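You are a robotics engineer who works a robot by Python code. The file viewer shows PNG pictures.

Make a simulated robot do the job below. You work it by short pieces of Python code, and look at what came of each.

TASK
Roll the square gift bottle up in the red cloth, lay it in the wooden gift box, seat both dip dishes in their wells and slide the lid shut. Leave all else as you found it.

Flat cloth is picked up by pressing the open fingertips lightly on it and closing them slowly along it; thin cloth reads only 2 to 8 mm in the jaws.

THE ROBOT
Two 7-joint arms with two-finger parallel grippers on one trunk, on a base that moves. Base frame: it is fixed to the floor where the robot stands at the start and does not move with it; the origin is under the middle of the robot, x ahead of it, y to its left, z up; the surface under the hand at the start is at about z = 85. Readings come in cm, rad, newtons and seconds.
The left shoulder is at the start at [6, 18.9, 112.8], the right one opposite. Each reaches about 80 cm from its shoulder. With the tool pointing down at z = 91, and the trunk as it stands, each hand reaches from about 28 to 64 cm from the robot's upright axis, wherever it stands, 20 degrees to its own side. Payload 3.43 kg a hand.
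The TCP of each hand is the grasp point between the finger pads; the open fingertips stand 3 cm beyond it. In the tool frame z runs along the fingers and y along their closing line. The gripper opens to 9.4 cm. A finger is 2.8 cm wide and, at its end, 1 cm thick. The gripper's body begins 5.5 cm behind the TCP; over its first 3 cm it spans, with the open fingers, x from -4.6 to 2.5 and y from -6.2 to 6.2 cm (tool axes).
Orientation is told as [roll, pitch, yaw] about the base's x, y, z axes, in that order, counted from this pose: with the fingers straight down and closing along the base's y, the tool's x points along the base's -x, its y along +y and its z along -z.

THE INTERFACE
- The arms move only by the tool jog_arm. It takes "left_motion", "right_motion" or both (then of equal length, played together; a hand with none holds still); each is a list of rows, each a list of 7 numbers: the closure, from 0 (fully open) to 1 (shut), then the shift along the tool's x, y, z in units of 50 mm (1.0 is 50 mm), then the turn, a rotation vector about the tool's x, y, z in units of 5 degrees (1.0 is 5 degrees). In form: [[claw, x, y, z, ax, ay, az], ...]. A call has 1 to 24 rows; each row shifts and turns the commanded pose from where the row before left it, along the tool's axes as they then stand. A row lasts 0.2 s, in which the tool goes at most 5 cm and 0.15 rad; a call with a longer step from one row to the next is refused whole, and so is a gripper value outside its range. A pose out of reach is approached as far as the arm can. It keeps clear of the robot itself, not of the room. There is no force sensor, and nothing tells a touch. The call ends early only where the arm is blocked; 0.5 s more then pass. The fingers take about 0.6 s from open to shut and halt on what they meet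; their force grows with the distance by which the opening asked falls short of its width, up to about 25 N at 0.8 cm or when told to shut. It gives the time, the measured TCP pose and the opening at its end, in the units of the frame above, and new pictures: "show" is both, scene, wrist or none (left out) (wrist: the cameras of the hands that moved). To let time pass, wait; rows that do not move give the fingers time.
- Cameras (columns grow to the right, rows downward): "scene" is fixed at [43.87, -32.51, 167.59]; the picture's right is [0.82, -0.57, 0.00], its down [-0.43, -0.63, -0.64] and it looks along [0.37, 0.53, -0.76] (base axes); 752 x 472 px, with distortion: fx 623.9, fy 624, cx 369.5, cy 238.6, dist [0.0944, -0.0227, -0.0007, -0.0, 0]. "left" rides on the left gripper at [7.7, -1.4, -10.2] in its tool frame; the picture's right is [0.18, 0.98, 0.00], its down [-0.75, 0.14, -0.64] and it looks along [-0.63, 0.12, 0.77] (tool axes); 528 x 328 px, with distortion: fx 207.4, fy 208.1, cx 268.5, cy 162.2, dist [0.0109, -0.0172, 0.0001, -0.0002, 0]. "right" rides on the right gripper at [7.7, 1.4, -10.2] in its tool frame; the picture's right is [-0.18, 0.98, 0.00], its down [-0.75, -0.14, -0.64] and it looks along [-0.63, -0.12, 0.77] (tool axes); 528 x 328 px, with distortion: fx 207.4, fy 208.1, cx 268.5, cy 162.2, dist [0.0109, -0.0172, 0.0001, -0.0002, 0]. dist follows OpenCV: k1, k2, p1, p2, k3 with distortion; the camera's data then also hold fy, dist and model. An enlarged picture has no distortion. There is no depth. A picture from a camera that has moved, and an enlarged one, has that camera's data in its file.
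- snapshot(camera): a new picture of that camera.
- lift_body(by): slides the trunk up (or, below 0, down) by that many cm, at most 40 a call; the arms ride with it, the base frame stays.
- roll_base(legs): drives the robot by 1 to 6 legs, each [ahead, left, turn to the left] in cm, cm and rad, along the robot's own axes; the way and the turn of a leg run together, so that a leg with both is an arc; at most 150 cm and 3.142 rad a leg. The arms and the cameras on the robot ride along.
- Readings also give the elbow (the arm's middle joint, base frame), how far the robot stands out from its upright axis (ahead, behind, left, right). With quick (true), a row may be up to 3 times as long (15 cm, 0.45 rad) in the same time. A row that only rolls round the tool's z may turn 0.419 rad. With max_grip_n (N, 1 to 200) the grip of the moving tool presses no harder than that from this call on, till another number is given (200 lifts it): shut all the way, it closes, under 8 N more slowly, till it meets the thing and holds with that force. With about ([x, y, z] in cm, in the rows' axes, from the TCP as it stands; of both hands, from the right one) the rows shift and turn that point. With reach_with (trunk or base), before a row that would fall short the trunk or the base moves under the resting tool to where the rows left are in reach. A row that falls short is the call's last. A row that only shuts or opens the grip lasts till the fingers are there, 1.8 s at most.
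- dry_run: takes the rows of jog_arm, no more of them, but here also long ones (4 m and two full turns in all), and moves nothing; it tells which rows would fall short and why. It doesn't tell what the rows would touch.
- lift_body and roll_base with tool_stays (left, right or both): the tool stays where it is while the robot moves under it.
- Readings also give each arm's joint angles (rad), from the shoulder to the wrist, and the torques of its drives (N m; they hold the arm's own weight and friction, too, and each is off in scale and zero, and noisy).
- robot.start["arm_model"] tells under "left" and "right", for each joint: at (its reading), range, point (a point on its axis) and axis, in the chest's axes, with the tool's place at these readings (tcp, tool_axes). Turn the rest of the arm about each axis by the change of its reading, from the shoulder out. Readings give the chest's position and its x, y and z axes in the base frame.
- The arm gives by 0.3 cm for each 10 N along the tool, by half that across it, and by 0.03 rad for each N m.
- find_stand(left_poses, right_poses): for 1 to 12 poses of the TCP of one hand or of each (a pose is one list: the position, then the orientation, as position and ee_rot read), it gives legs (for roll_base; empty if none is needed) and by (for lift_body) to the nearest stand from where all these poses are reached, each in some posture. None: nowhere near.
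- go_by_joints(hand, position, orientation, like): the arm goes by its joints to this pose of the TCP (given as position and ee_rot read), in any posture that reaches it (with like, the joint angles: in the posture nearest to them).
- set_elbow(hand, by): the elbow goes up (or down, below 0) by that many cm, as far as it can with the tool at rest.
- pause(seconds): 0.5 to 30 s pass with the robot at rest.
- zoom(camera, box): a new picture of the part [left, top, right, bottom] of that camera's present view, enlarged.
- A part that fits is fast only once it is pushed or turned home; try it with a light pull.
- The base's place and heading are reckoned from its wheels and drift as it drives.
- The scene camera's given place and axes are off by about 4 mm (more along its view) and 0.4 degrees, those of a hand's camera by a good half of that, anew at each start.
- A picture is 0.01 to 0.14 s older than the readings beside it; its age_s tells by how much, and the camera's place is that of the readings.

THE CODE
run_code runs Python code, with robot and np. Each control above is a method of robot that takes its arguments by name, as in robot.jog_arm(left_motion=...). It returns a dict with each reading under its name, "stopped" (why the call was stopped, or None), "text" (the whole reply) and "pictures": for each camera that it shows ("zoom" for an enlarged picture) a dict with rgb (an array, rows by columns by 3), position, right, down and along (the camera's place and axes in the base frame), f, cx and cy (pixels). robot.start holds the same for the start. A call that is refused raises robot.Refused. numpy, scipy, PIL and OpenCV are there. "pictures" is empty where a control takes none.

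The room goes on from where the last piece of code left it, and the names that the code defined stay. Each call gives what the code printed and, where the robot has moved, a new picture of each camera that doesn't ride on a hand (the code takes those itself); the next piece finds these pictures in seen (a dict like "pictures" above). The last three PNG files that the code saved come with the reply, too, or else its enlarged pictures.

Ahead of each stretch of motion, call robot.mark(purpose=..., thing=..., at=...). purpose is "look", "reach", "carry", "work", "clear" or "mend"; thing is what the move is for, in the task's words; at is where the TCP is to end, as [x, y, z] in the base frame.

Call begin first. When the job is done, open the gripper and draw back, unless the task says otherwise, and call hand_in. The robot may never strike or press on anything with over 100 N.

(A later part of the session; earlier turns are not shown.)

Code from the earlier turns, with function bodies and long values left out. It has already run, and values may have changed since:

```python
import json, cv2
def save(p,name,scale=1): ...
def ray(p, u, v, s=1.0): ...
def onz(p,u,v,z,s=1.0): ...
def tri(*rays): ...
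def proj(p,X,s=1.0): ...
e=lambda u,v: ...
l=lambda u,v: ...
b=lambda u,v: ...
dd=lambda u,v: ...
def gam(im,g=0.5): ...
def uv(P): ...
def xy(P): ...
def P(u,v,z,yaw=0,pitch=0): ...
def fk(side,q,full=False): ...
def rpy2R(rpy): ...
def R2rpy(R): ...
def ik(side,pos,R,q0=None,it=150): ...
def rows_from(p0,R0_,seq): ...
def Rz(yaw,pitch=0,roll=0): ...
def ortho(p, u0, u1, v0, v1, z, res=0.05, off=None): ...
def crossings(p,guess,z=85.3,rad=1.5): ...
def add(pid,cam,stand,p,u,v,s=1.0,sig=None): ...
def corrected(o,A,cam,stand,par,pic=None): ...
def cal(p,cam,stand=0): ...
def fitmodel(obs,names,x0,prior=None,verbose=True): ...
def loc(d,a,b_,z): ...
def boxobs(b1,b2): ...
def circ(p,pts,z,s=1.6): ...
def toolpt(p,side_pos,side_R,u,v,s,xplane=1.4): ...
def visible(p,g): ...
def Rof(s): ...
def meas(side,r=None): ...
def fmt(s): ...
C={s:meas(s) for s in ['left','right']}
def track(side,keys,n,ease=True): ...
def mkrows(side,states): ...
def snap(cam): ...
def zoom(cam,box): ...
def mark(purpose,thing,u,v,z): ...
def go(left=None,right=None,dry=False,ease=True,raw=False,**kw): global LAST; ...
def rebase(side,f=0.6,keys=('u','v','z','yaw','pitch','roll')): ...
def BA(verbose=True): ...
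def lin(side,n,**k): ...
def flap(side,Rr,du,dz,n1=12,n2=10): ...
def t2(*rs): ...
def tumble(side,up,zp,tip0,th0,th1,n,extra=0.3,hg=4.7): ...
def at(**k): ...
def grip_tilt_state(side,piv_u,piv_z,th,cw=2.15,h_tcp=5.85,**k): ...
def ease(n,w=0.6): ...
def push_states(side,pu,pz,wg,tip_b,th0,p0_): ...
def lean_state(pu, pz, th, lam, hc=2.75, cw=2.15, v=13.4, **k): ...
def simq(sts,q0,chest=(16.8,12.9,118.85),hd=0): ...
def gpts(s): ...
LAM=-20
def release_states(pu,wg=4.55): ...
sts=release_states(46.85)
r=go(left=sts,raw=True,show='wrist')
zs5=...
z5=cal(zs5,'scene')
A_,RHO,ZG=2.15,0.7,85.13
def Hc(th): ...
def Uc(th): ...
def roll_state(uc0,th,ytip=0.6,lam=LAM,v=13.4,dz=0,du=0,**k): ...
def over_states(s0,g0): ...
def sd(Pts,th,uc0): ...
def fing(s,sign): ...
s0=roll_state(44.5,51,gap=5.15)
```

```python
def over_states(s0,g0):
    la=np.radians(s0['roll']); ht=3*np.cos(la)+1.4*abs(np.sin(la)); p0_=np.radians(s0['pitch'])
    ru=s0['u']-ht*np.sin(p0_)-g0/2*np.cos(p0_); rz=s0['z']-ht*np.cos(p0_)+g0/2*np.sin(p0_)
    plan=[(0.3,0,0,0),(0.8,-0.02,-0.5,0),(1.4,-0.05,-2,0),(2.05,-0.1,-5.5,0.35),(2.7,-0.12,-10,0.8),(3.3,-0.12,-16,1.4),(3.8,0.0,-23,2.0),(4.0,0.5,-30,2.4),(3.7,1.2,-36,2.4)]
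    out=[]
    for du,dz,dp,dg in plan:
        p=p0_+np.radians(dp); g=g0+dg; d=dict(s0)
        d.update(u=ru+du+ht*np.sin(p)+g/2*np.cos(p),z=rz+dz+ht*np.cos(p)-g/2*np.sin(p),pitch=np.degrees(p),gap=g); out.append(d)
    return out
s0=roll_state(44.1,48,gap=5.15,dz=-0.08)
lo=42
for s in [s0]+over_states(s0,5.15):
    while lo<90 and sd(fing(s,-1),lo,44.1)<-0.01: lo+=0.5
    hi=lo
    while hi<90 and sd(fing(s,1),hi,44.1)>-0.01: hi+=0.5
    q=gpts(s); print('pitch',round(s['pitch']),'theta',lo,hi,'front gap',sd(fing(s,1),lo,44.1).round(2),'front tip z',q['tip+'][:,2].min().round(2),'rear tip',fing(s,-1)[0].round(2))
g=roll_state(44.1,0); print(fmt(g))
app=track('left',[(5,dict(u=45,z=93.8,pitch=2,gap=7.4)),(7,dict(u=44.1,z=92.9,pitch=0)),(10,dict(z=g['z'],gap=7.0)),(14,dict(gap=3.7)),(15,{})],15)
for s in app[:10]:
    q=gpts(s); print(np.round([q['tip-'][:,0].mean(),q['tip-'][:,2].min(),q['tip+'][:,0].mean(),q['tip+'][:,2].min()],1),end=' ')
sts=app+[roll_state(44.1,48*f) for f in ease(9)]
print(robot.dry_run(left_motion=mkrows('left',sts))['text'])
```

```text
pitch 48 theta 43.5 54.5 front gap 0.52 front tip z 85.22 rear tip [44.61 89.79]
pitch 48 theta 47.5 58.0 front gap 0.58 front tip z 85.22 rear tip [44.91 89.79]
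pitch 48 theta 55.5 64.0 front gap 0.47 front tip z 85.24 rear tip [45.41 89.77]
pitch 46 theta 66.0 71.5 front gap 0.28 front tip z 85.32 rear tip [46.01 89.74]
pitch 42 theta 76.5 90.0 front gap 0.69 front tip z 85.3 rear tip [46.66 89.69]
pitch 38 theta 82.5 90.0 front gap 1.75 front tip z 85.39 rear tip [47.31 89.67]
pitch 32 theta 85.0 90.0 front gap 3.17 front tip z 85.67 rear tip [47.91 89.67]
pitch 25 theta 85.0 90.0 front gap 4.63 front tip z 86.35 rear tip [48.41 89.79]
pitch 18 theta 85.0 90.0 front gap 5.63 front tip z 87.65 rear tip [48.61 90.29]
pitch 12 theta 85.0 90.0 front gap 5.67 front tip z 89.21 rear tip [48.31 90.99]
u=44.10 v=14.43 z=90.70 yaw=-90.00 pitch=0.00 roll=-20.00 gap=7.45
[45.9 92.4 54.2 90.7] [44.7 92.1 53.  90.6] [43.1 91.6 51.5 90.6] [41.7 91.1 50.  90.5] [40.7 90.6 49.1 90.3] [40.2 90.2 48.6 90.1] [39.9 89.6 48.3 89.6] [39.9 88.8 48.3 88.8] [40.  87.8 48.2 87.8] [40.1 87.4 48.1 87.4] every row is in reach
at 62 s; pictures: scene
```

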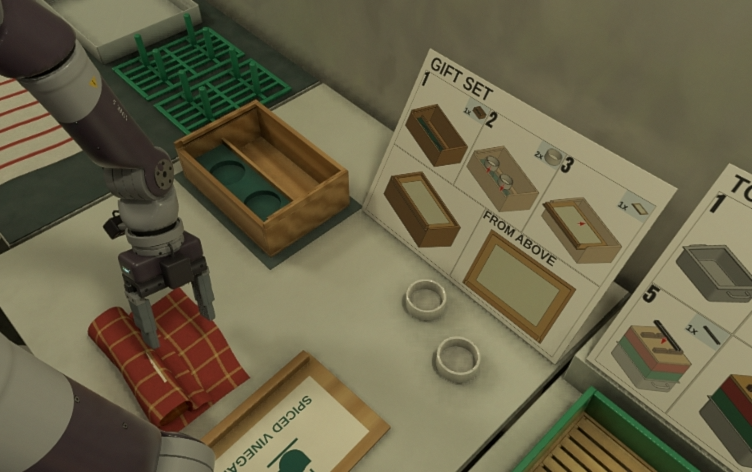

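```python
def over_states(s0,g0):
    la=np.radians(s0['roll']); ht=3*np.cos(la)+1.4*abs(np.sin(la)); p0_=np.radians(s0['pitch'])
    ru=s0['u']-ht*np.sin(p0_)-g0/2*np.cos(p0_); rz=s0['z']-ht*np.cos(p0_)+g0/2*np.sin(p0_)
    plan=[(0.3,0,0,0),(0.8,-0.02,-0.5,0),(1.4,-0.05,-2,0),(2.05,-0.08,-5.5,0.35),(2.6,-0.05,-10,0.8),(3.05,0.15,-16,1.4),(3.3,0.6,-23,2.0),(3.1,1.2,-30,2.4)]
    out=[]
    for du,dz,dp,dg in plan:
        p=p0_+np.radians(dp); g=g0+dg; d=dict(s0)
        d.update(u=ru+du+ht*np.sin(p)+g/2*np.cos(p),z=rz+dz+ht*np.cos(p)-g/2*np.sin(p),pitch=np.degrees(p),gap=g); out.append(d)
    return out
mark('mend','square gift bottle in the red cloth',g['u'],g['v'],g['z'])
r=go(left=app,raw=True)
sts=[roll_state(44.1,48*f,dz=-0.12*f) for f in ease(10,0.5)]
mark('work','square gift bottle in the red cloth',sts[-1]['u'],sts[-1]['v'],sts[-1]['z'])
if r and 4.2<r['left_finger_gap']<5.0:
    wg=r['left_finger_gap']
    r=go(left=sts,raw=True)
    save(gam(zoom('scene',[100,290,280,440])['rgb'],0.7),'a.png',1.6)
    r=go(left=[at(gap=5.1)],raw=True,show='wrist')
    zs5=zoom('scene',[100,290,280,440]); save(gam(zs5['rgb'],0.7),'b.png',1.6); zr5=zoom('right',[390,80,528,200]); save(gam(zr5['rgb'],0.7),'c.png',2)
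```

```text
t 65.7 stopped None
left cmd  u=44.10 v=14.43 z=90.70 yaw=-90.00 pitch=0.00 roll=-20.00 gap=3.70
left meas u=44.11 v=14.34 z=90.71 yaw=-89.91 pitch=-0.08 roll=-19.71 gap=4.59 tq [0.01, -9.66, -6.03, -0.69, -0.01, -0.5, 0.01]
t 68.0 stopped None
left cmd  u=48.78 v=14.43 z=90.05 yaw=-90.00 pitch=48.00 roll=-20.00 gap=3.70
left meas u=48.83 v=14.59 z=90.11 yaw=-90.12 pitch=48.56 roll=-20.01 gap=4.59 tq [0.32, -13.58, -6.08, -1.44, -0.04, -0.25, 0.04]
t 69.4 stopped None
left cmd  u=48.78 v=14.43 z=90.05 yaw=-90.00 pitch=48.00 roll=-20.00 gap=5.10
left meas u=48.77 v=14.36 z=89.99 yaw=-89.95 pitch=48.29 roll=-20.10 gap=5.05 tq [-0.23, -13.61, -7.33, -2.34, 0.18, -0.69, 0.06]
at 69 s; pictures: scene, a.png, b.png, c.png
```

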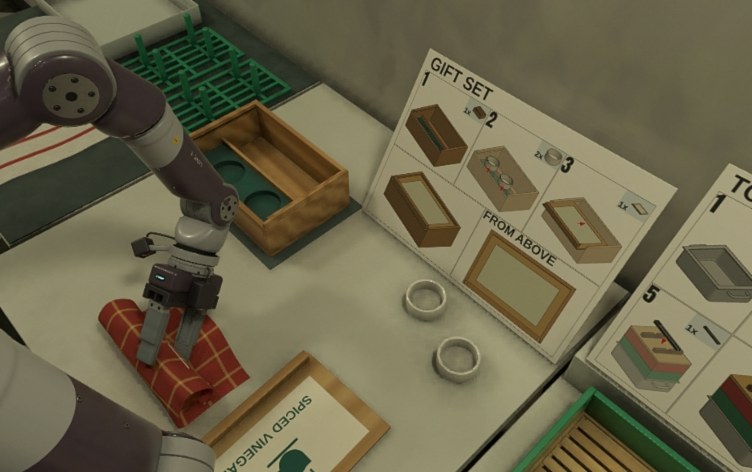

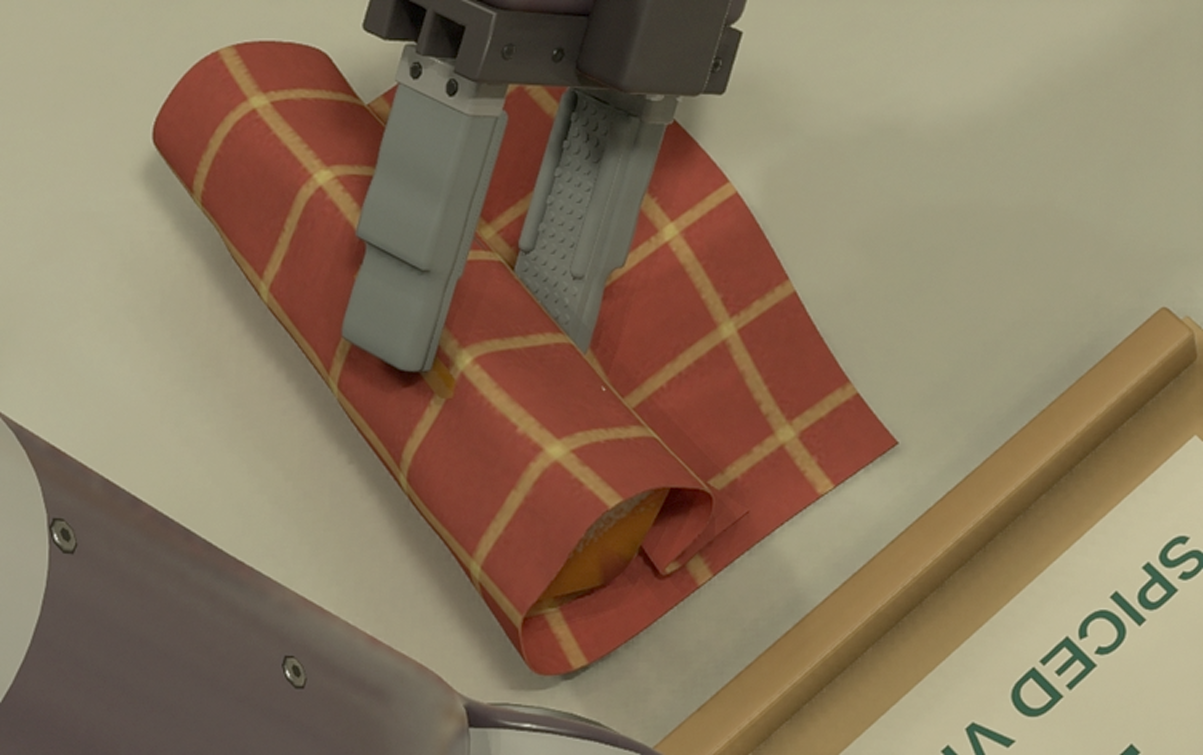

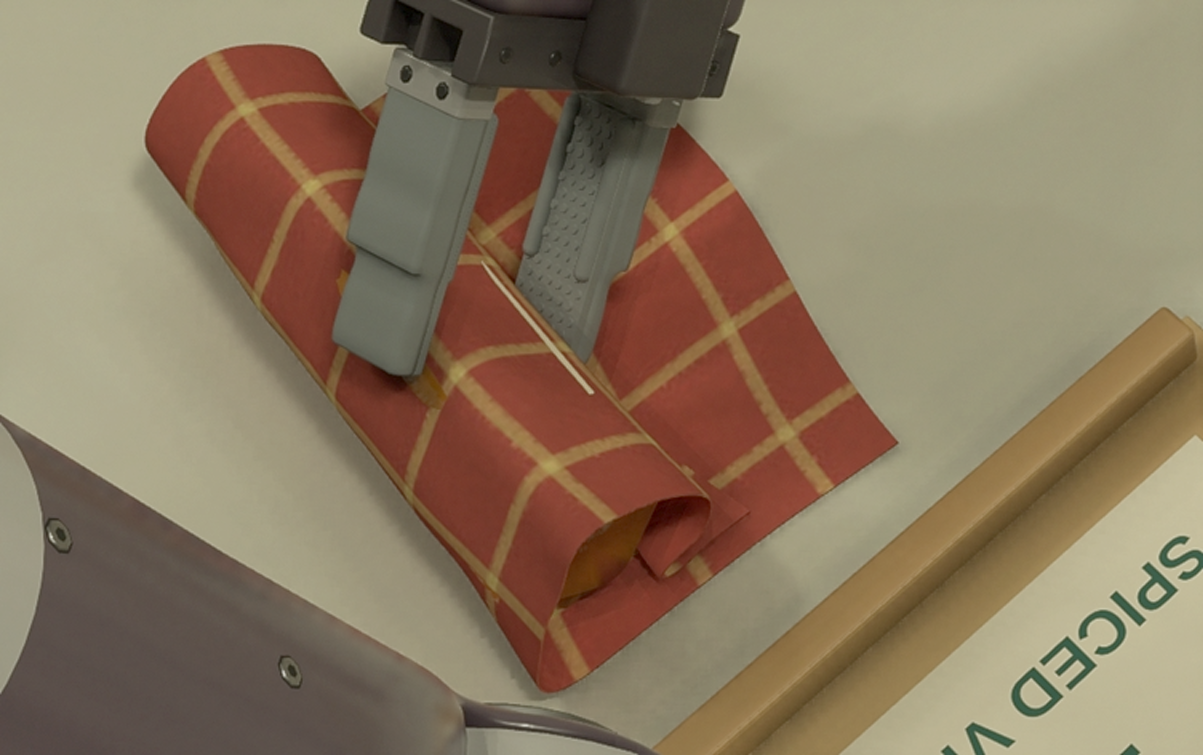

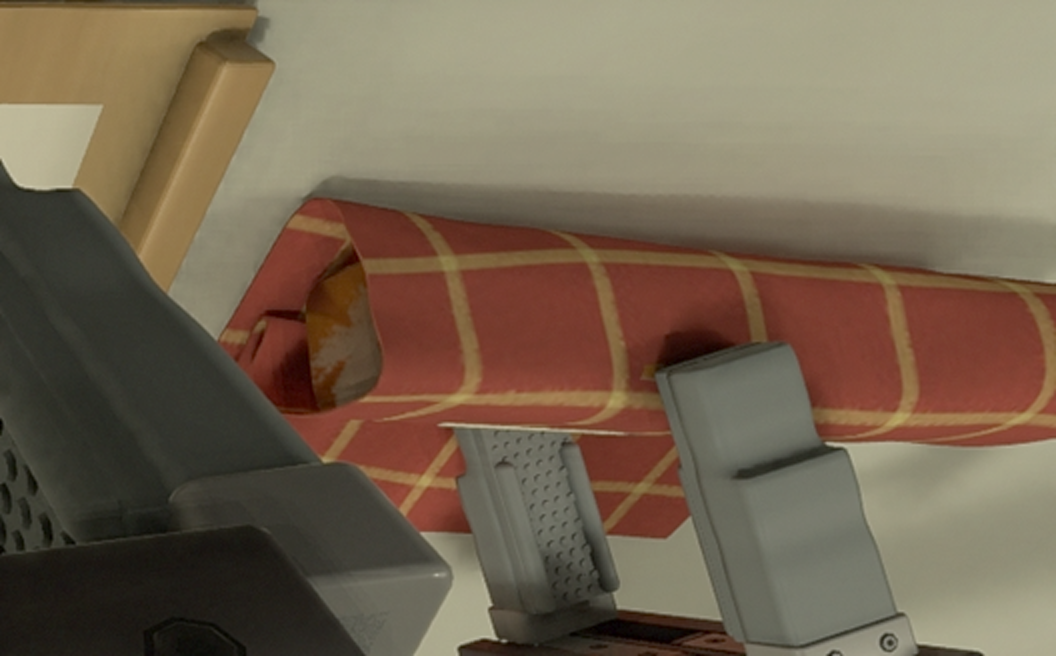

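```python
sts=over_states(C['left'],5.1)
r=go(left=sts[:5],raw=True,show='wrist'); rest=sts[5:]
zs5=zoom('scene',[100,290,280,440]); save(gam(zs5['rgb'],0.7),'b.png',1.6); zr5=zoom('right',[390,80,528,200]); save(gam(zr5['rgb'],0.7),'c.png',2); save(r['pictures']['left'],'a.png',2)
```

```text
t 70.7 stopped None
left cmd  u=51.58 v=14.43 z=90.47 yaw=-90.00 pitch=38.00 roll=-20.00 gap=5.90
left meas u=51.53 v=14.43 z=90.47 yaw=-89.85 pitch=38.10 roll=-20.01 gap=5.95 tq [-0.37, -14.68, -7.33, -2.02, 0.21, -0.73, 0.02]
at 71 s; pictures: scene, b.png, c.png, a.png
```

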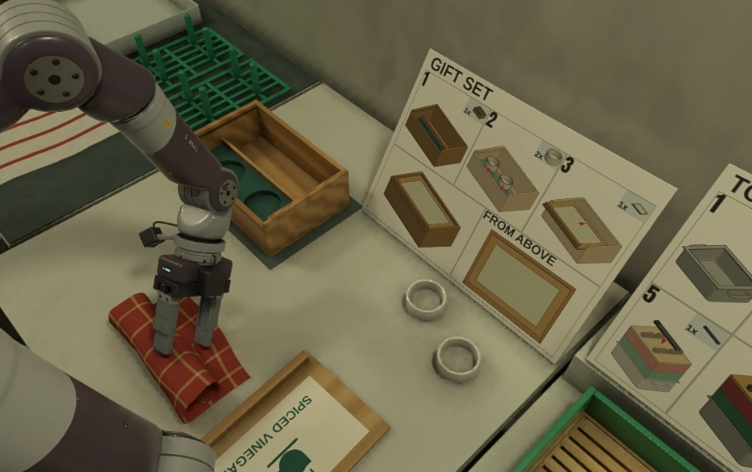

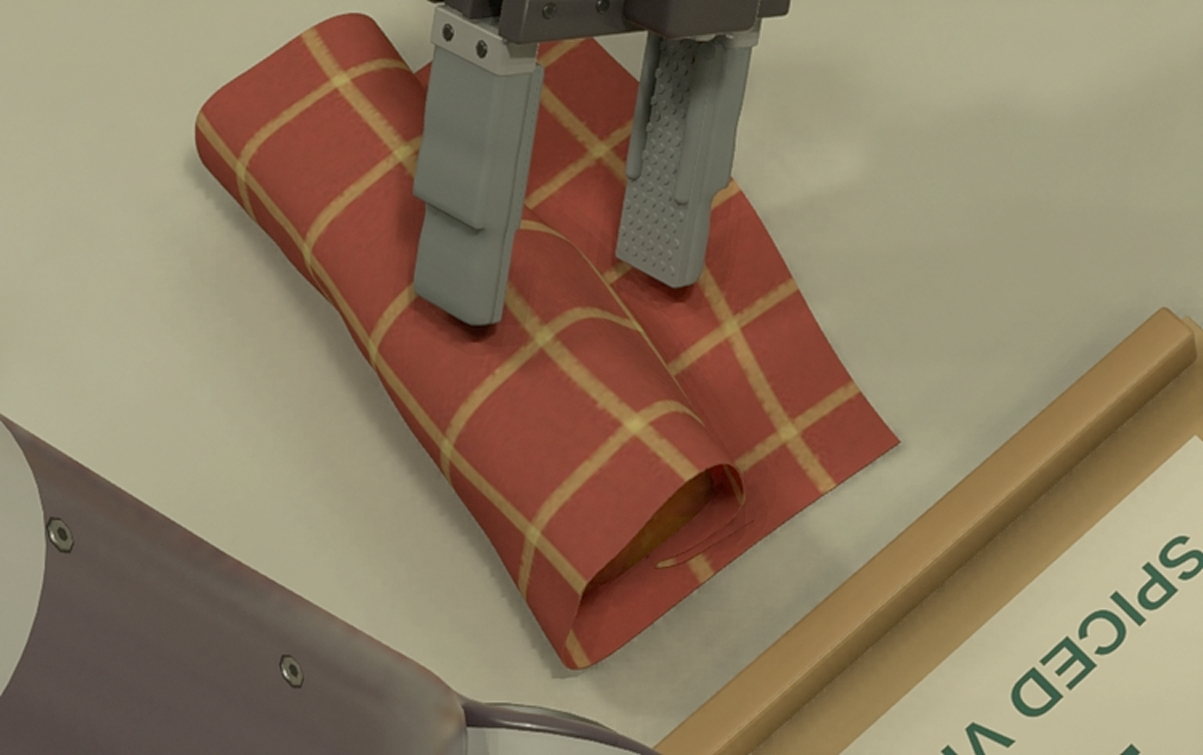

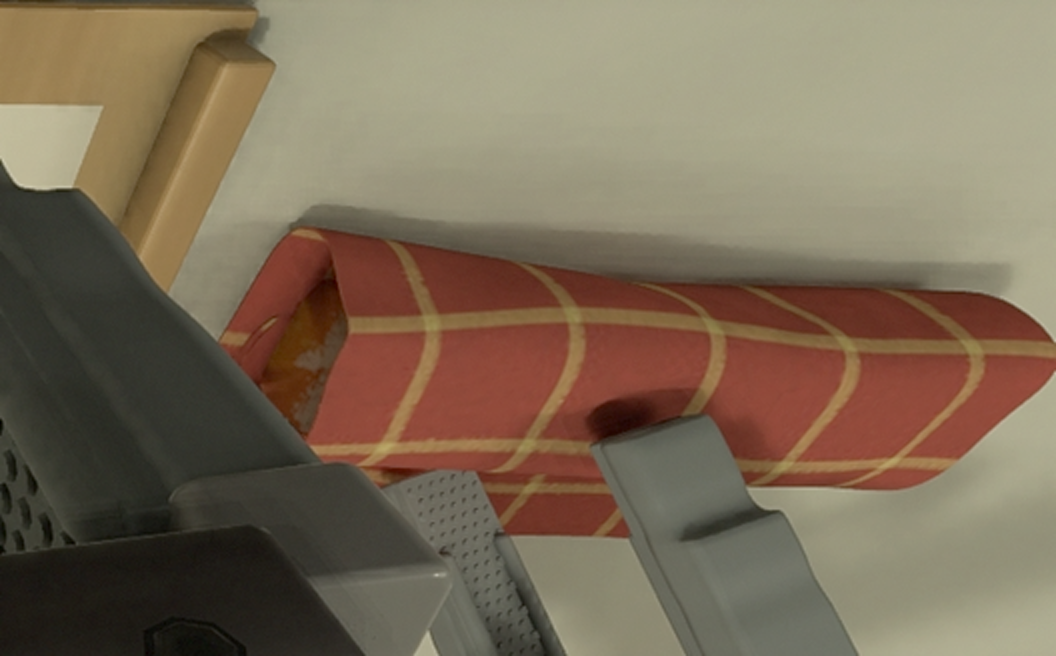

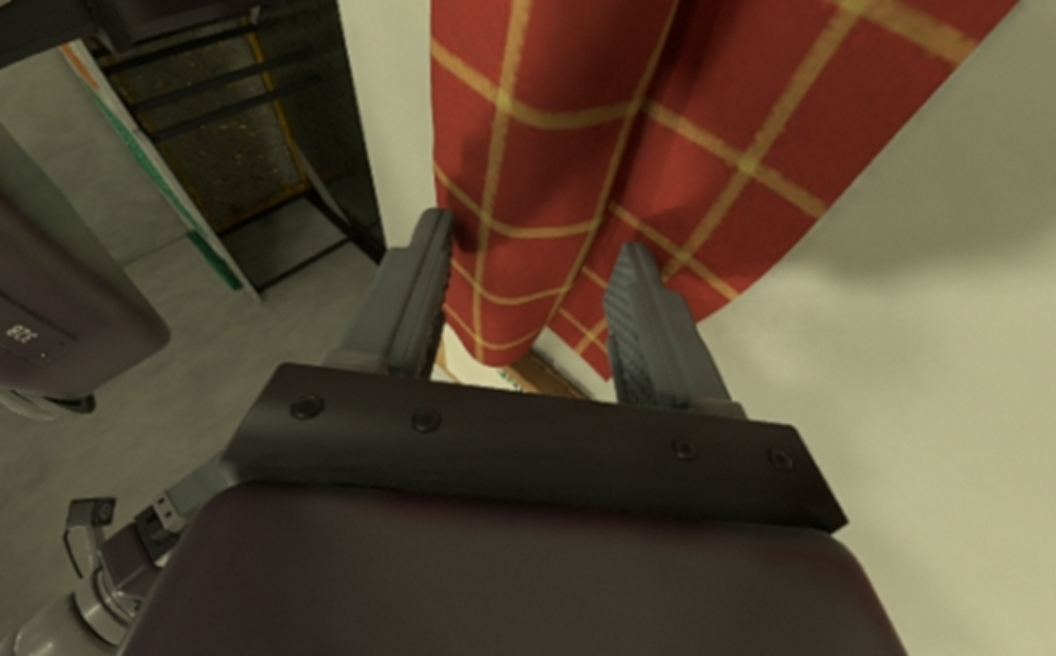

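```python
z5=cal(zs5,'scene'); lbc=cal(r['pictures']['left'],'left',1); zr=cal(zr5,'right',1)
print('g20',t2(ray(z5,633,428,1.6),ray(zr,388,448,2)),'g21',t2(ray(z5,540,336,1.6),ray(zr,535,447,2),ray(lbc,478,292,2)))
print('g23',t2(ray(z5,404,153,1.6),ray(lbc,505,101,2)))
print('g30',t2(ray(z5,532,536,1.6),ray(zr,433,322,2)),'g31',t2(ray(z5,447,444,1.6),ray(zr,575,315,2)),'g33',t2(ray(z5,308,253,1.6),ray(zr,851,345,2)))
zs6=zoom('scene',[170,370,245,430]); save(gam(zs6['rgb'],0.55),'a.png',1.6)
print('far corner',uv(onz(z5,899,442,85.07,1.6)).round(2),'fold',uv(onz(z5,657,566,85.2,1.6)).round(2))
print('base bottom',[uv(onz(z5,*q,85.45,1.6)).round(2) for q in [(596,582),(712,500)]])
```

```text
g20 ([48.87, 7.29, 89.9], [0.01, 0.01]) g21 ([48.63, 11.49, 89.79], [0.1, 0.06, 0.16])
g23 ([48.86, 19.42, 89.62], [0.03, 0.03])
g30 ([45.27, 6.99, 88.88], [0.02, 0.02]) g31 ([45.05, 11.22, 88.39], [0.01, 0.01]) g33 ([45.19, 18.96, 88.79], [0.01, 0.01])
far corner [54.87  4.6  85.07] fold [47.65  5.99 85.2 ]
base bottom [array([46.12,  6.6 , 85.45]), array([49.86,  6.5 , 85.45])]
at 71 s; pictures: a.png
```

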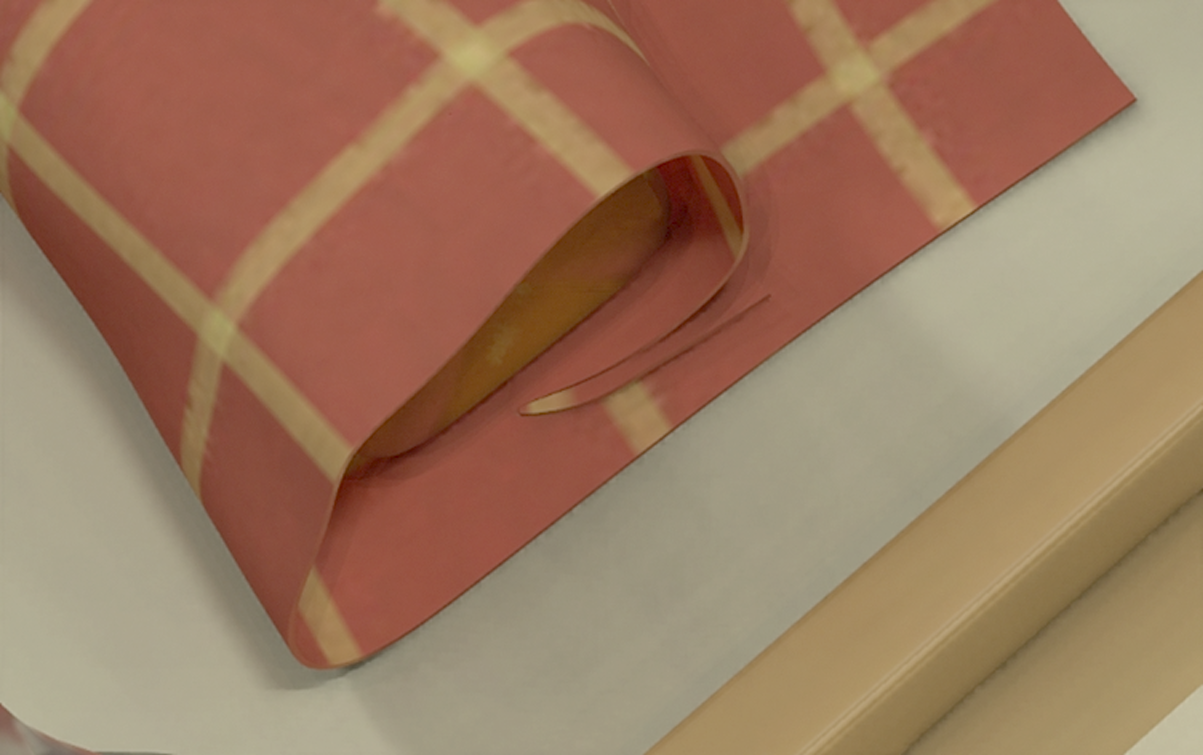

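```python
def quarter(uc,zg,drag,zg_end=None):
    global ZG,r
    ZG=zg
    g=roll_state(uc,0)
    app=track('left',[(3,dict(u=C['left']['u']+0.2,z=93.0,pitch=24,gap=7.6)),(6,dict(u=uc+0.6,z=94.0,pitch=7,gap=8.0)),(8,dict(u=uc,z=93.0,pitch=0)),(11,dict(z=g['z'],gap=7.4)),(15,dict(gap=3.7)),(16,{})],16)
    print([np.round([gpts(s)['tip-'][:,0].mean(),gpts(s)['tip-'][:,2].min(),gpts(s)['tip+'][:,0].mean(),gpts(s)['tip+'][:,2].min()],1).tolist() for s in app[:11]])
    sts=[roll_state(uc,48*f,dz=-0.12*f+0.08*np.sin(np.pi*f),du=-drag*min(1,f*1.3)) for f in ease(10,0.5)]
    s5=dict(sts[-1]); s5['gap']=5.2
    d=robot.dry_run(left_motion=mkrows('left',app[1::3]+sts+over_states(s5,5.2)[:5])); print(d['text'])
    return app,sts
app,sts=quarter(47.9,85.33,1.5)
```

```text
[[47.0, 90.2, 53.0, 85.9], [46.8, 91.0, 53.8, 87.0], [46.7, 91.5, 54.6, 88.0], [46.0, 91.6, 54.3, 88.8], [44.6, 91.5, 53.3, 89.6], [43.7, 91.2, 52.6, 90.1], [43.5, 90.5, 52.5, 90.1], [43.4, 89.7, 52.4, 89.7], [43.4, 88.9, 52.4, 88.9], [43.6, 88.0, 52.2, 88.0], [43.7, 87.6, 52.1, 87.6]]
every row is in reach
at 71 s; pictures: scene
```

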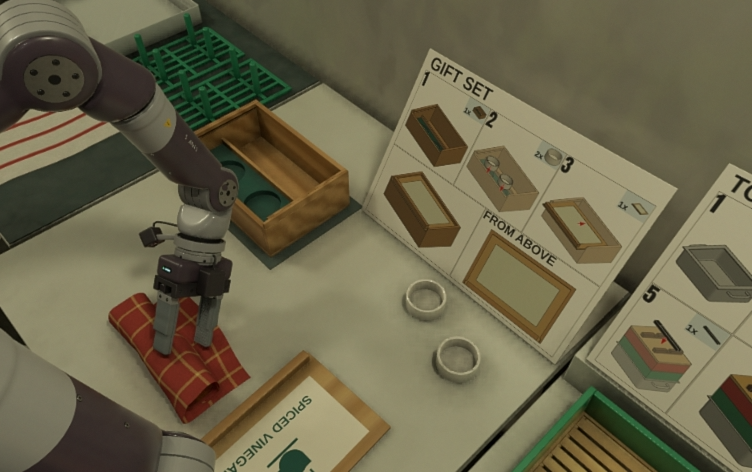

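```python
def views():
    global zs5,zr5
    zs5=zoom('scene',[110,280,290,430]); save(gam(zs5['rgb'],0.7),'b.png',1.6); zr5=zoom('right',[390,90,528,210]); save(gam(zr5['rgb'],0.7),'c.png',2)
mark('work','square gift bottle in the red cloth',sts[-1]['u'],sts[-1]['v'],sts[-1]['z'])
r=go(left=app,raw=True)
save(gam(zoom('scene',[110,280,290,430])['rgb'],0.7),'a.png',1.6)
if r and 4.3<r['left_finger_gap']<4.95:
    wg=r['left_finger_gap']
    s5=dict(sts[-1]); s5['gap']=wg+0.5
    r=go(left=sts+[s5],raw=True,show='wrist')
views()
```

```text
t 75.2 stopped None
left cmd  u=47.90 v=14.43 z=90.90 yaw=-90.00 pitch=0.00 roll=-20.00 gap=3.70
left meas u=47.90 v=14.44 z=90.86 yaw=-90.13 pitch=0.10 roll=-20.05 gap=4.58 tq [-0.08, -10.85, -6.86, -1.38, 0.06, -0.51, 0.01]
t 78.1 stopped None
left cmd  u=51.08 v=14.43 z=90.25 yaw=-90.00 pitch=48.00 roll=-20.00 gap=5.08
left meas u=51.21 v=14.37 z=90.25 yaw=-90.09 pitch=48.53 roll=-19.85 gap=5.02 tq [-0.12, -15.27, -7.4, -2.02, 0.26, -0.85, 0.0]
at 78 s; pictures: scene, a.png, b.png, c.png
```

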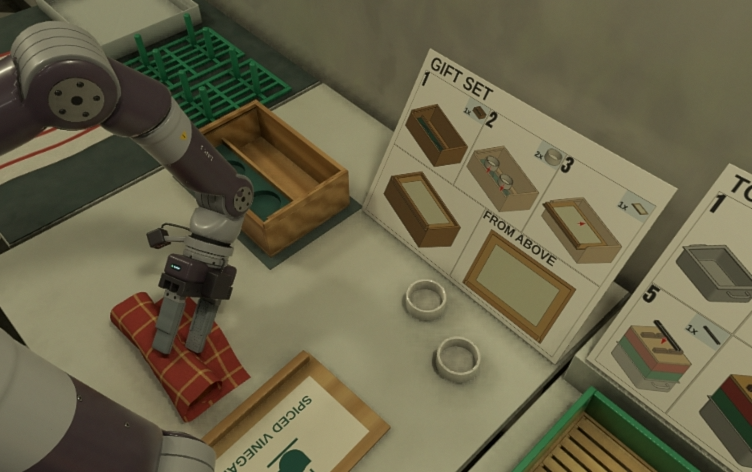

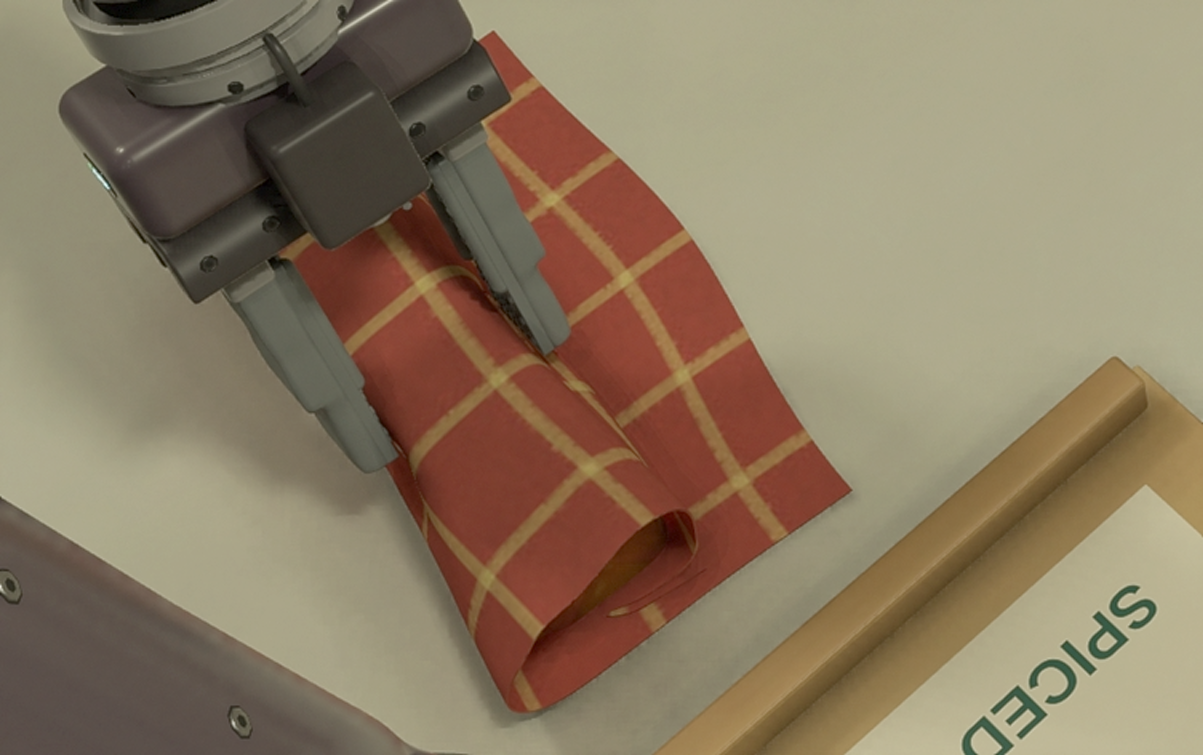

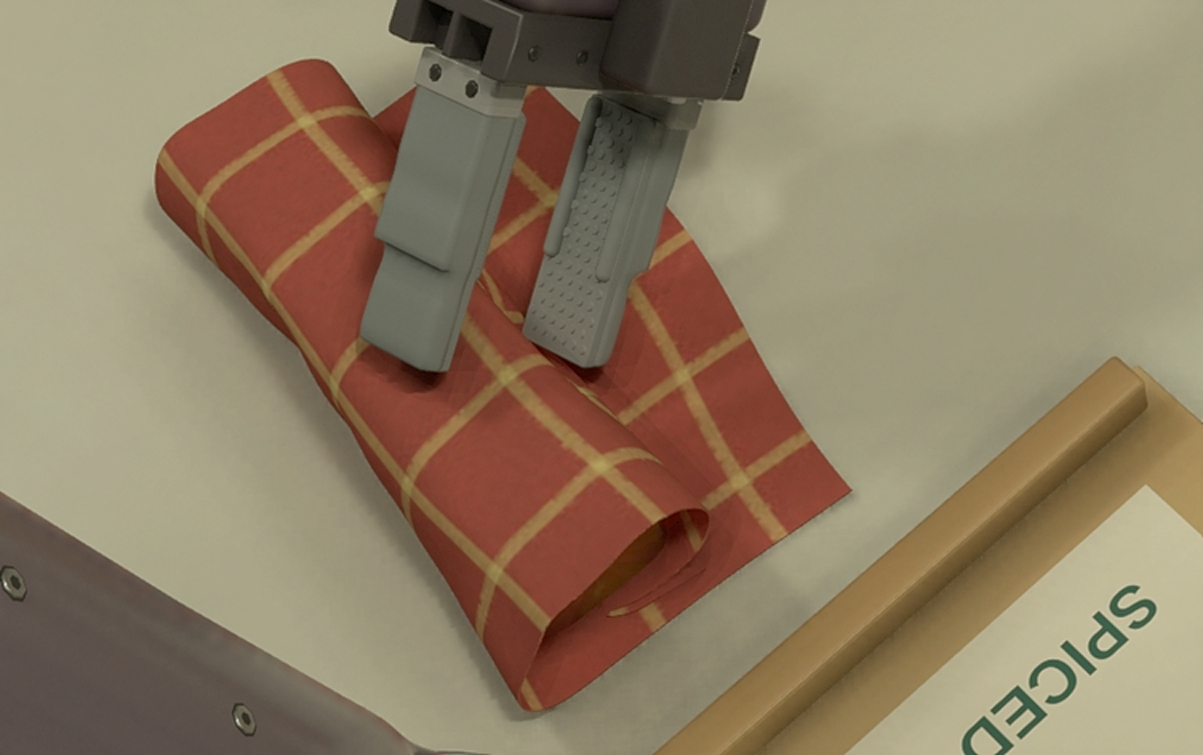

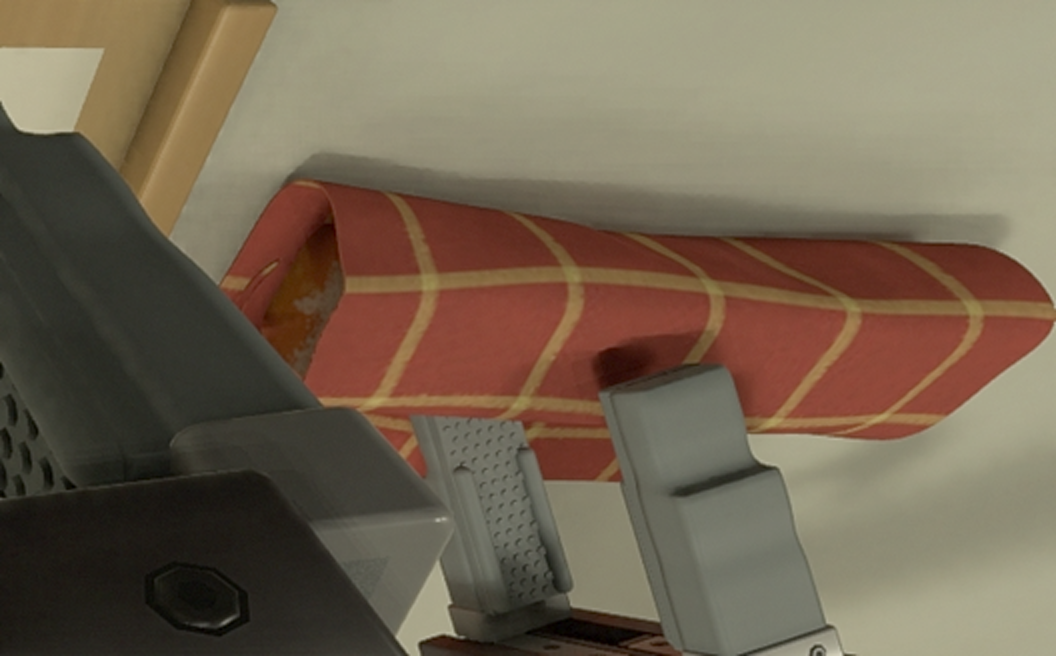

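```python
z5=cal(zs5,'scene'); print('base bottom',[uv(onz(z5,*q,85.45,1.6)).round(2) for q in [(552,630),(665,545)]])
def quarter(uc,zg,drag,th=51):
    global ZG
    ZG=zg
    g=roll_state(uc,0)
    p0_=C['left']['pitch']
    app=track('left',[(3,dict(u=C['left']['u']+0.5,z=92.8,pitch=p0_-16,gap=7.4)),(6,dict(u=uc+1.2,z=94.0,pitch=(p0_-16)*0.35,gap=8.0)),(9,dict(u=uc,z=92.8,pitch=0)),(12,dict(z=g['z'],gap=7.4)),(16,dict(gap=3.7)),(17,{})],17)
    print([np.round([gpts(s)['tip-'][:,0].mean(),gpts(s)['tip-'][:,2].min(),gpts(s)['tip+'][:,0].mean(),gpts(s)['tip+'][:,2].min()],1).tolist() for s in app[:12]])
    sts=[roll_state(uc,th*f,dz=-0.12*f+0.1*np.sin(np.pi*f),du=-drag*min(1,f*1.3)) for f in ease(10,0.5)]
    s5=dict(sts[-1]); s5['gap']=5.2
    d=robot.dry_run(left_motion=mkrows('left',app[1::3]+sts+over_states(s5,5.2)[:5])); print(d['text'])
    return app,sts,d['text'].strip()=='every row is in reach'
app,sts,ok=quarter(47.9,85.15,0)
mark('mend','square gift bottle in the red cloth',sts[-1]['u'],sts[-1]['v'],sts[-1]['z'])
if ok:
    r=go(left=app,raw=True)
    if r and 4.3<r['left_finger_gap']<4.95:
        r=go(left=sts,raw=True,show='wrist'); save(r['pictures']['left'],'a.png',2)
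    views()
```

```text
base bottom [array([46.24,  6.53, 85.45]), array([49.98,  6.57, 85.45])]
[[46.9, 90.5, 51.5, 85.8], [46.7, 91.4, 52.7, 86.6], [46.5, 92.0, 53.7, 87.5], [45.9, 92.0, 53.8, 88.3], [44.9, 91.8, 53.4, 89.2], [44.1, 91.5, 53.0, 89.8], [43.8, 91.0, 52.7, 90.0], [43.5, 90.2, 52.5, 89.9], [43.4, 89.5, 52.4, 89.5], [43.4, 88.7, 52.4, 88.7], [43.6, 87.8, 52.2, 87.8], [43.7, 87.4, 52.1, 87.4]]
every row is in reach
t 87.2 stopped None
left cmd  u=47.90 v=14.43 z=90.72 yaw=-90.00 pitch=0.00 roll=-20.00 gap=3.70
left meas u=47.89 v=14.23 z=90.68 yaw=-90.09 pitch=-0.02 roll=-19.94 gap=4.57 tq [-0.02, -10.46, -5.74, -0.83, -0.01, -0.21, 0.03]
t 89.7 stopped None
left cmd  u=52.84 v=14.43 z=89.92 yaw=-90.00 pitch=51.00 roll=-20.00 gap=5.08
left meas u=52.91 v=14.37 z=90.03 yaw=-90.17 pitch=51.70 roll=-19.71 gap=5.26 tq [0.63, -14.54, -7.96, -2.98, -0.04, 0.14, -0.05]
at 90 s; pictures: scene, a.png, b.png, c.png
```

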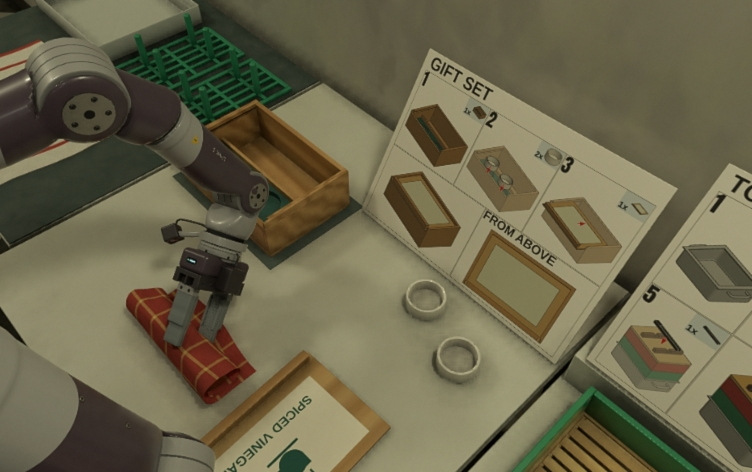

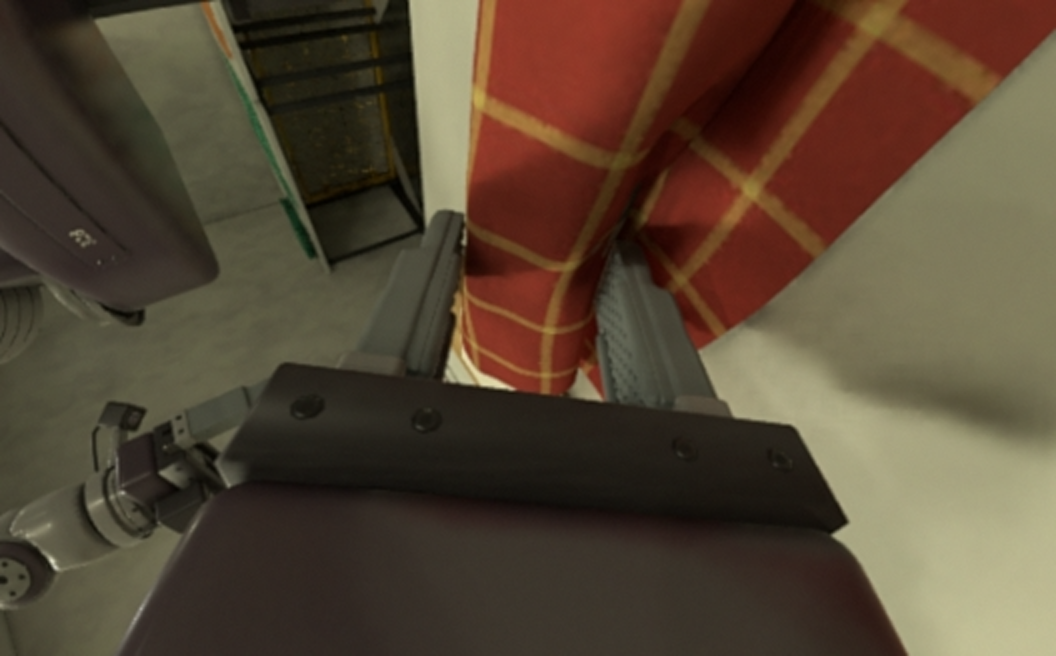

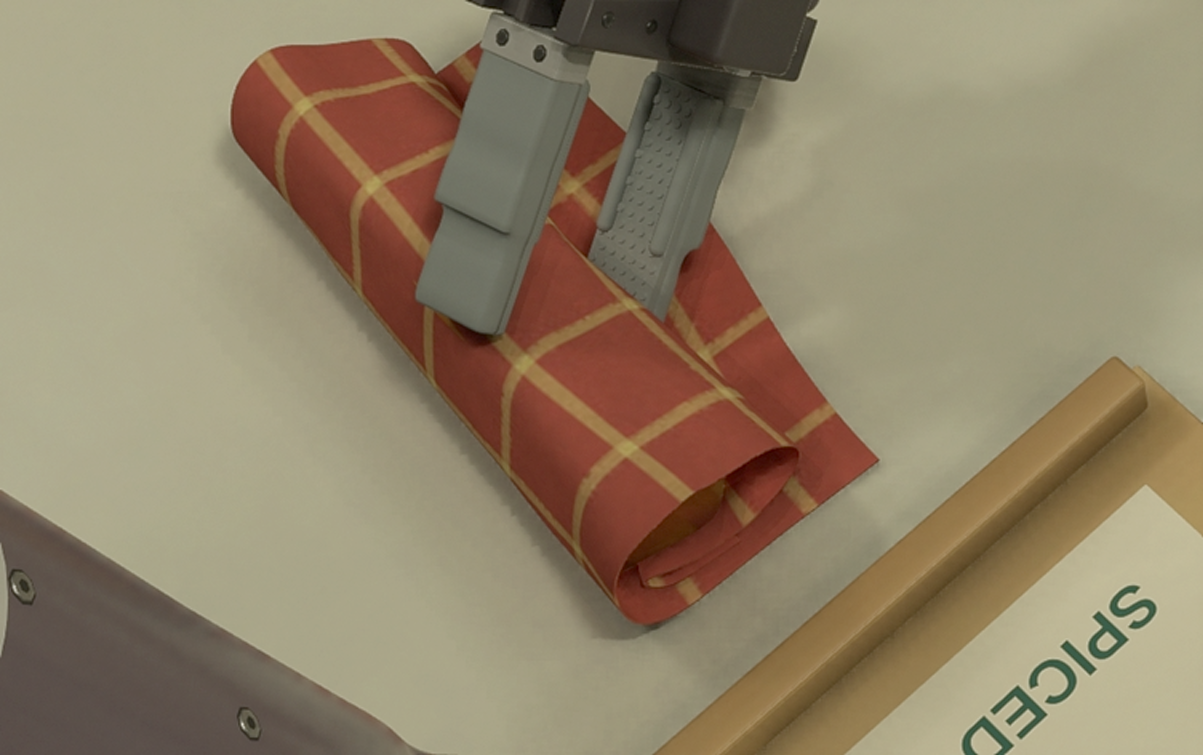

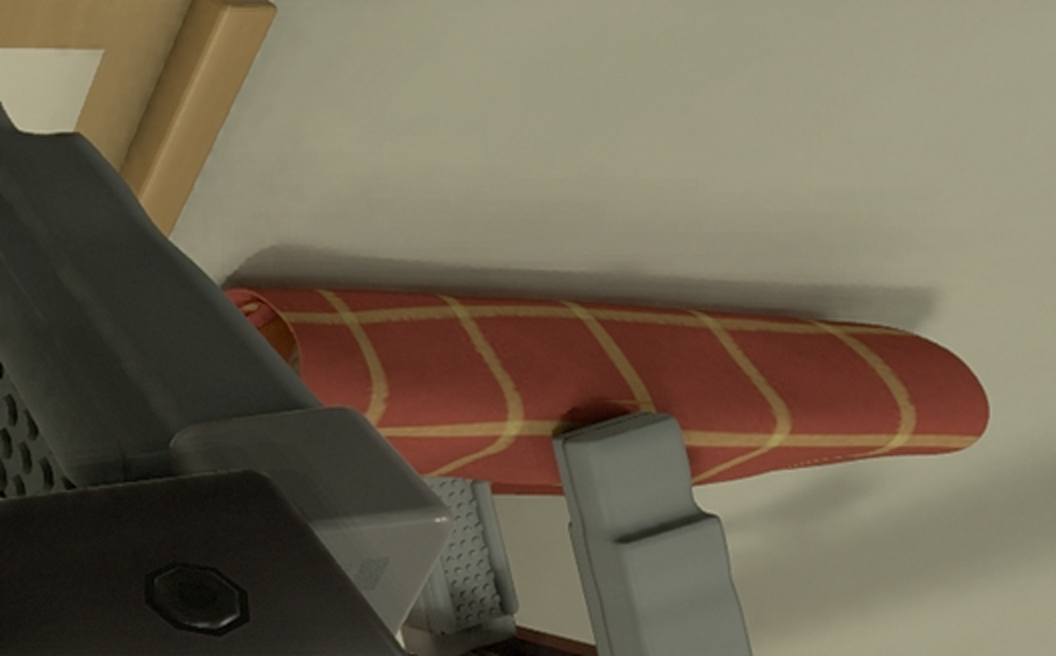

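```python
zs6=zoom('scene',[185,355,260,415]); save(gam(zs6['rgb'],0.5),'a.png',1.6)
z6=cal(zs6,'scene')
def rsq(uc,zc,th,v,rho=0.35,a=2.1):
    pts=[]
    for k in range(4):
        for t in np.linspace(0,np.pi/2,6):
            an=k*np.pi/2+t; cx=(a-rho)*np.sign(np.cos(k*np.pi/2+np.pi/4)); cy=(a-rho)*np.sign(np.sin(k*np.pi/2+np.pi/4))
            x,y=cx+rho*np.cos(an),cy+rho*np.sin(an); T_=np.radians(th)
            pts.append(xy([uc+x*np.cos(T_)+y*np.sin(T_),v,zc-x*np.sin(T_)+y*np.cos(T_)]))
    return np.array(pts)
im=cv2.resize(gam(zs6['rgb'],0.5),None,fx=1.6,fy=1.6,interpolation=cv2.INTER_CUBIC)
for th,uc,col in [(0,50.3,(0,0,255)),(25,50.3,(0,255,0)),(50,50.3,(255,255,255))]:
    cv2.polylines(im,[proj(z6,rsq(uc,85.25+Hc(th),th,6.45),1.6).astype(np.int32)],True,col,1)
save(im,'b.png')
```

```text
at 90 s; pictures: a.png, b.png
```

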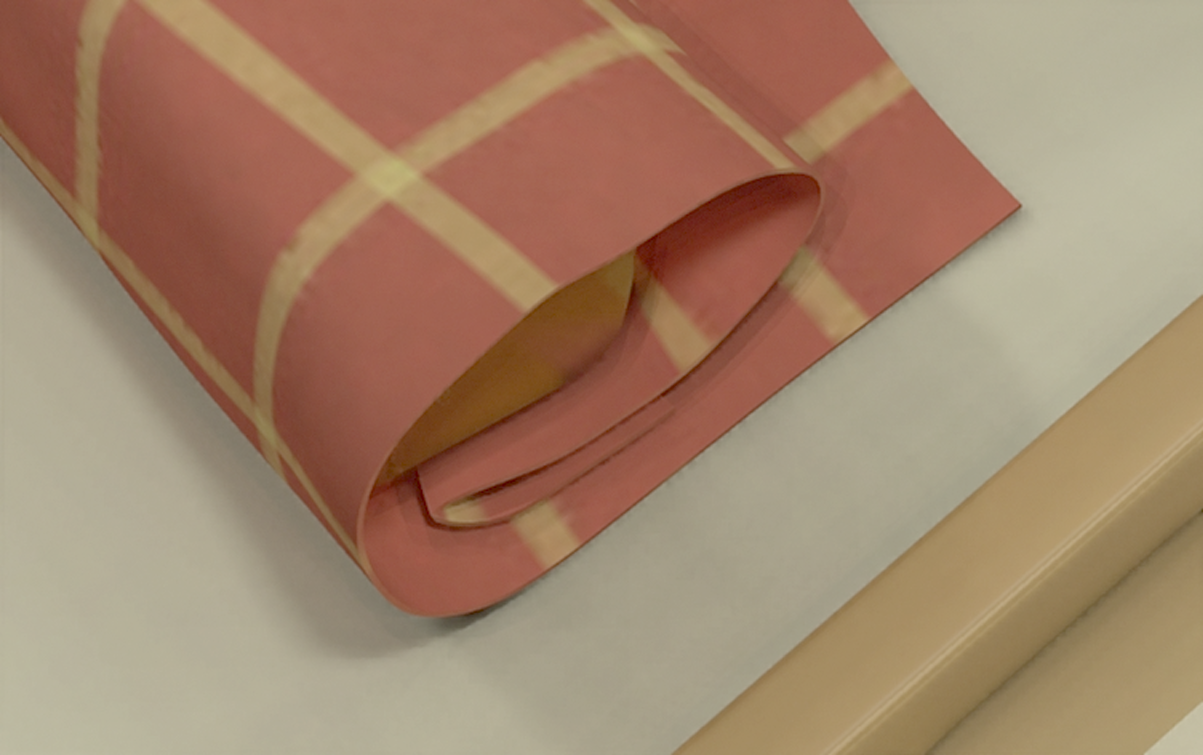

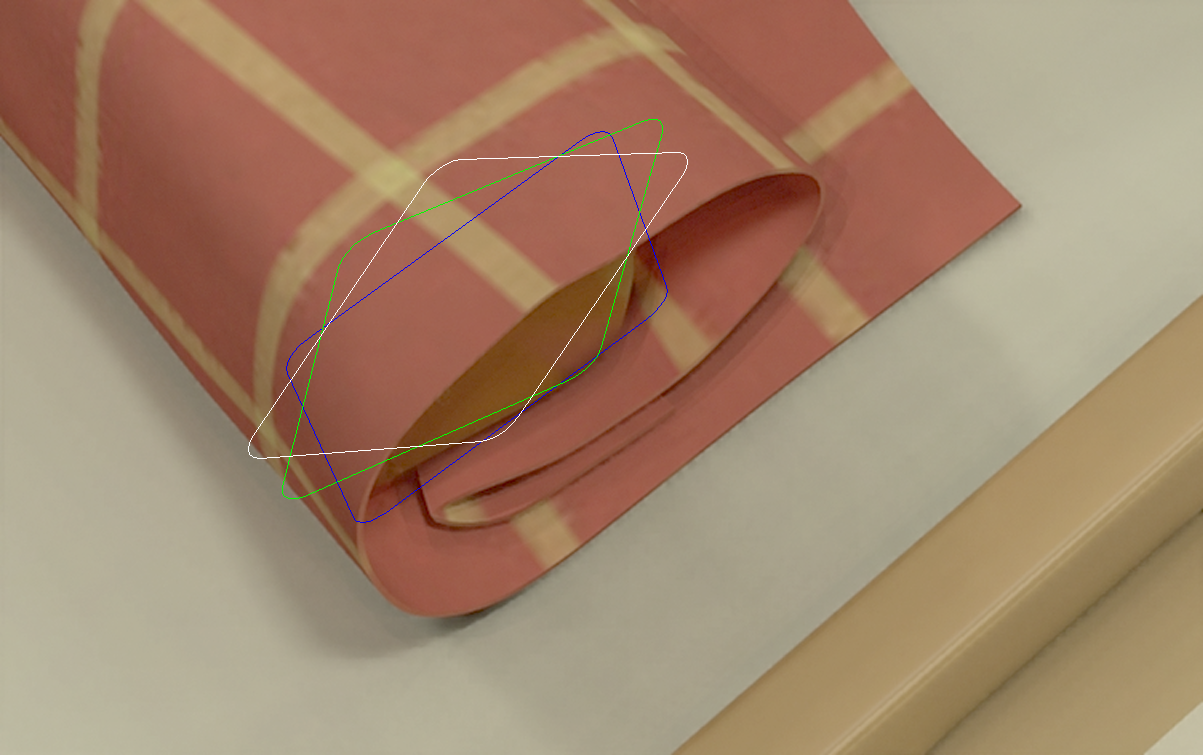

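```python
ZG=85.15
back=[]
for f in ease(9,0.5):
    th=51*(1-f); uc=50.13+(49.6-50.13)*f
    back.append(roll_state(uc-Uc(th),th,dz=0.05-0.17*(1-f)**3,gap=5.5 if f<0.3 else 6.0))
back+=[dict(back[-1],gap=5.0),dict(back[-1],gap=4.2),dict(back[-1],gap=3.7),dict(back[-1],gap=3.7)]
mark('mend','square gift bottle in the red cloth',back[-1]['u'],back[-1]['v'],back[-1]['z'])
r=go(left=back,raw=True,show='wrist')
if r: save(r['pictures']['left'],'a.png',2); views()
```

```text
t 93.5 stopped None
left cmd  u=49.60 v=14.43 z=90.77 yaw=-90.00 pitch=0.00 roll=-20.00 gap=3.70
left meas u=49.61 v=14.26 z=90.79 yaw=-89.91 pitch=0.40 roll=-20.05 gap=4.58 tq [-0.03, -11.7, -6.35, -1.45, 0.04, -0.45, 0.0]
at 94 s; pictures: scene, a.png, b.png, c.png
```

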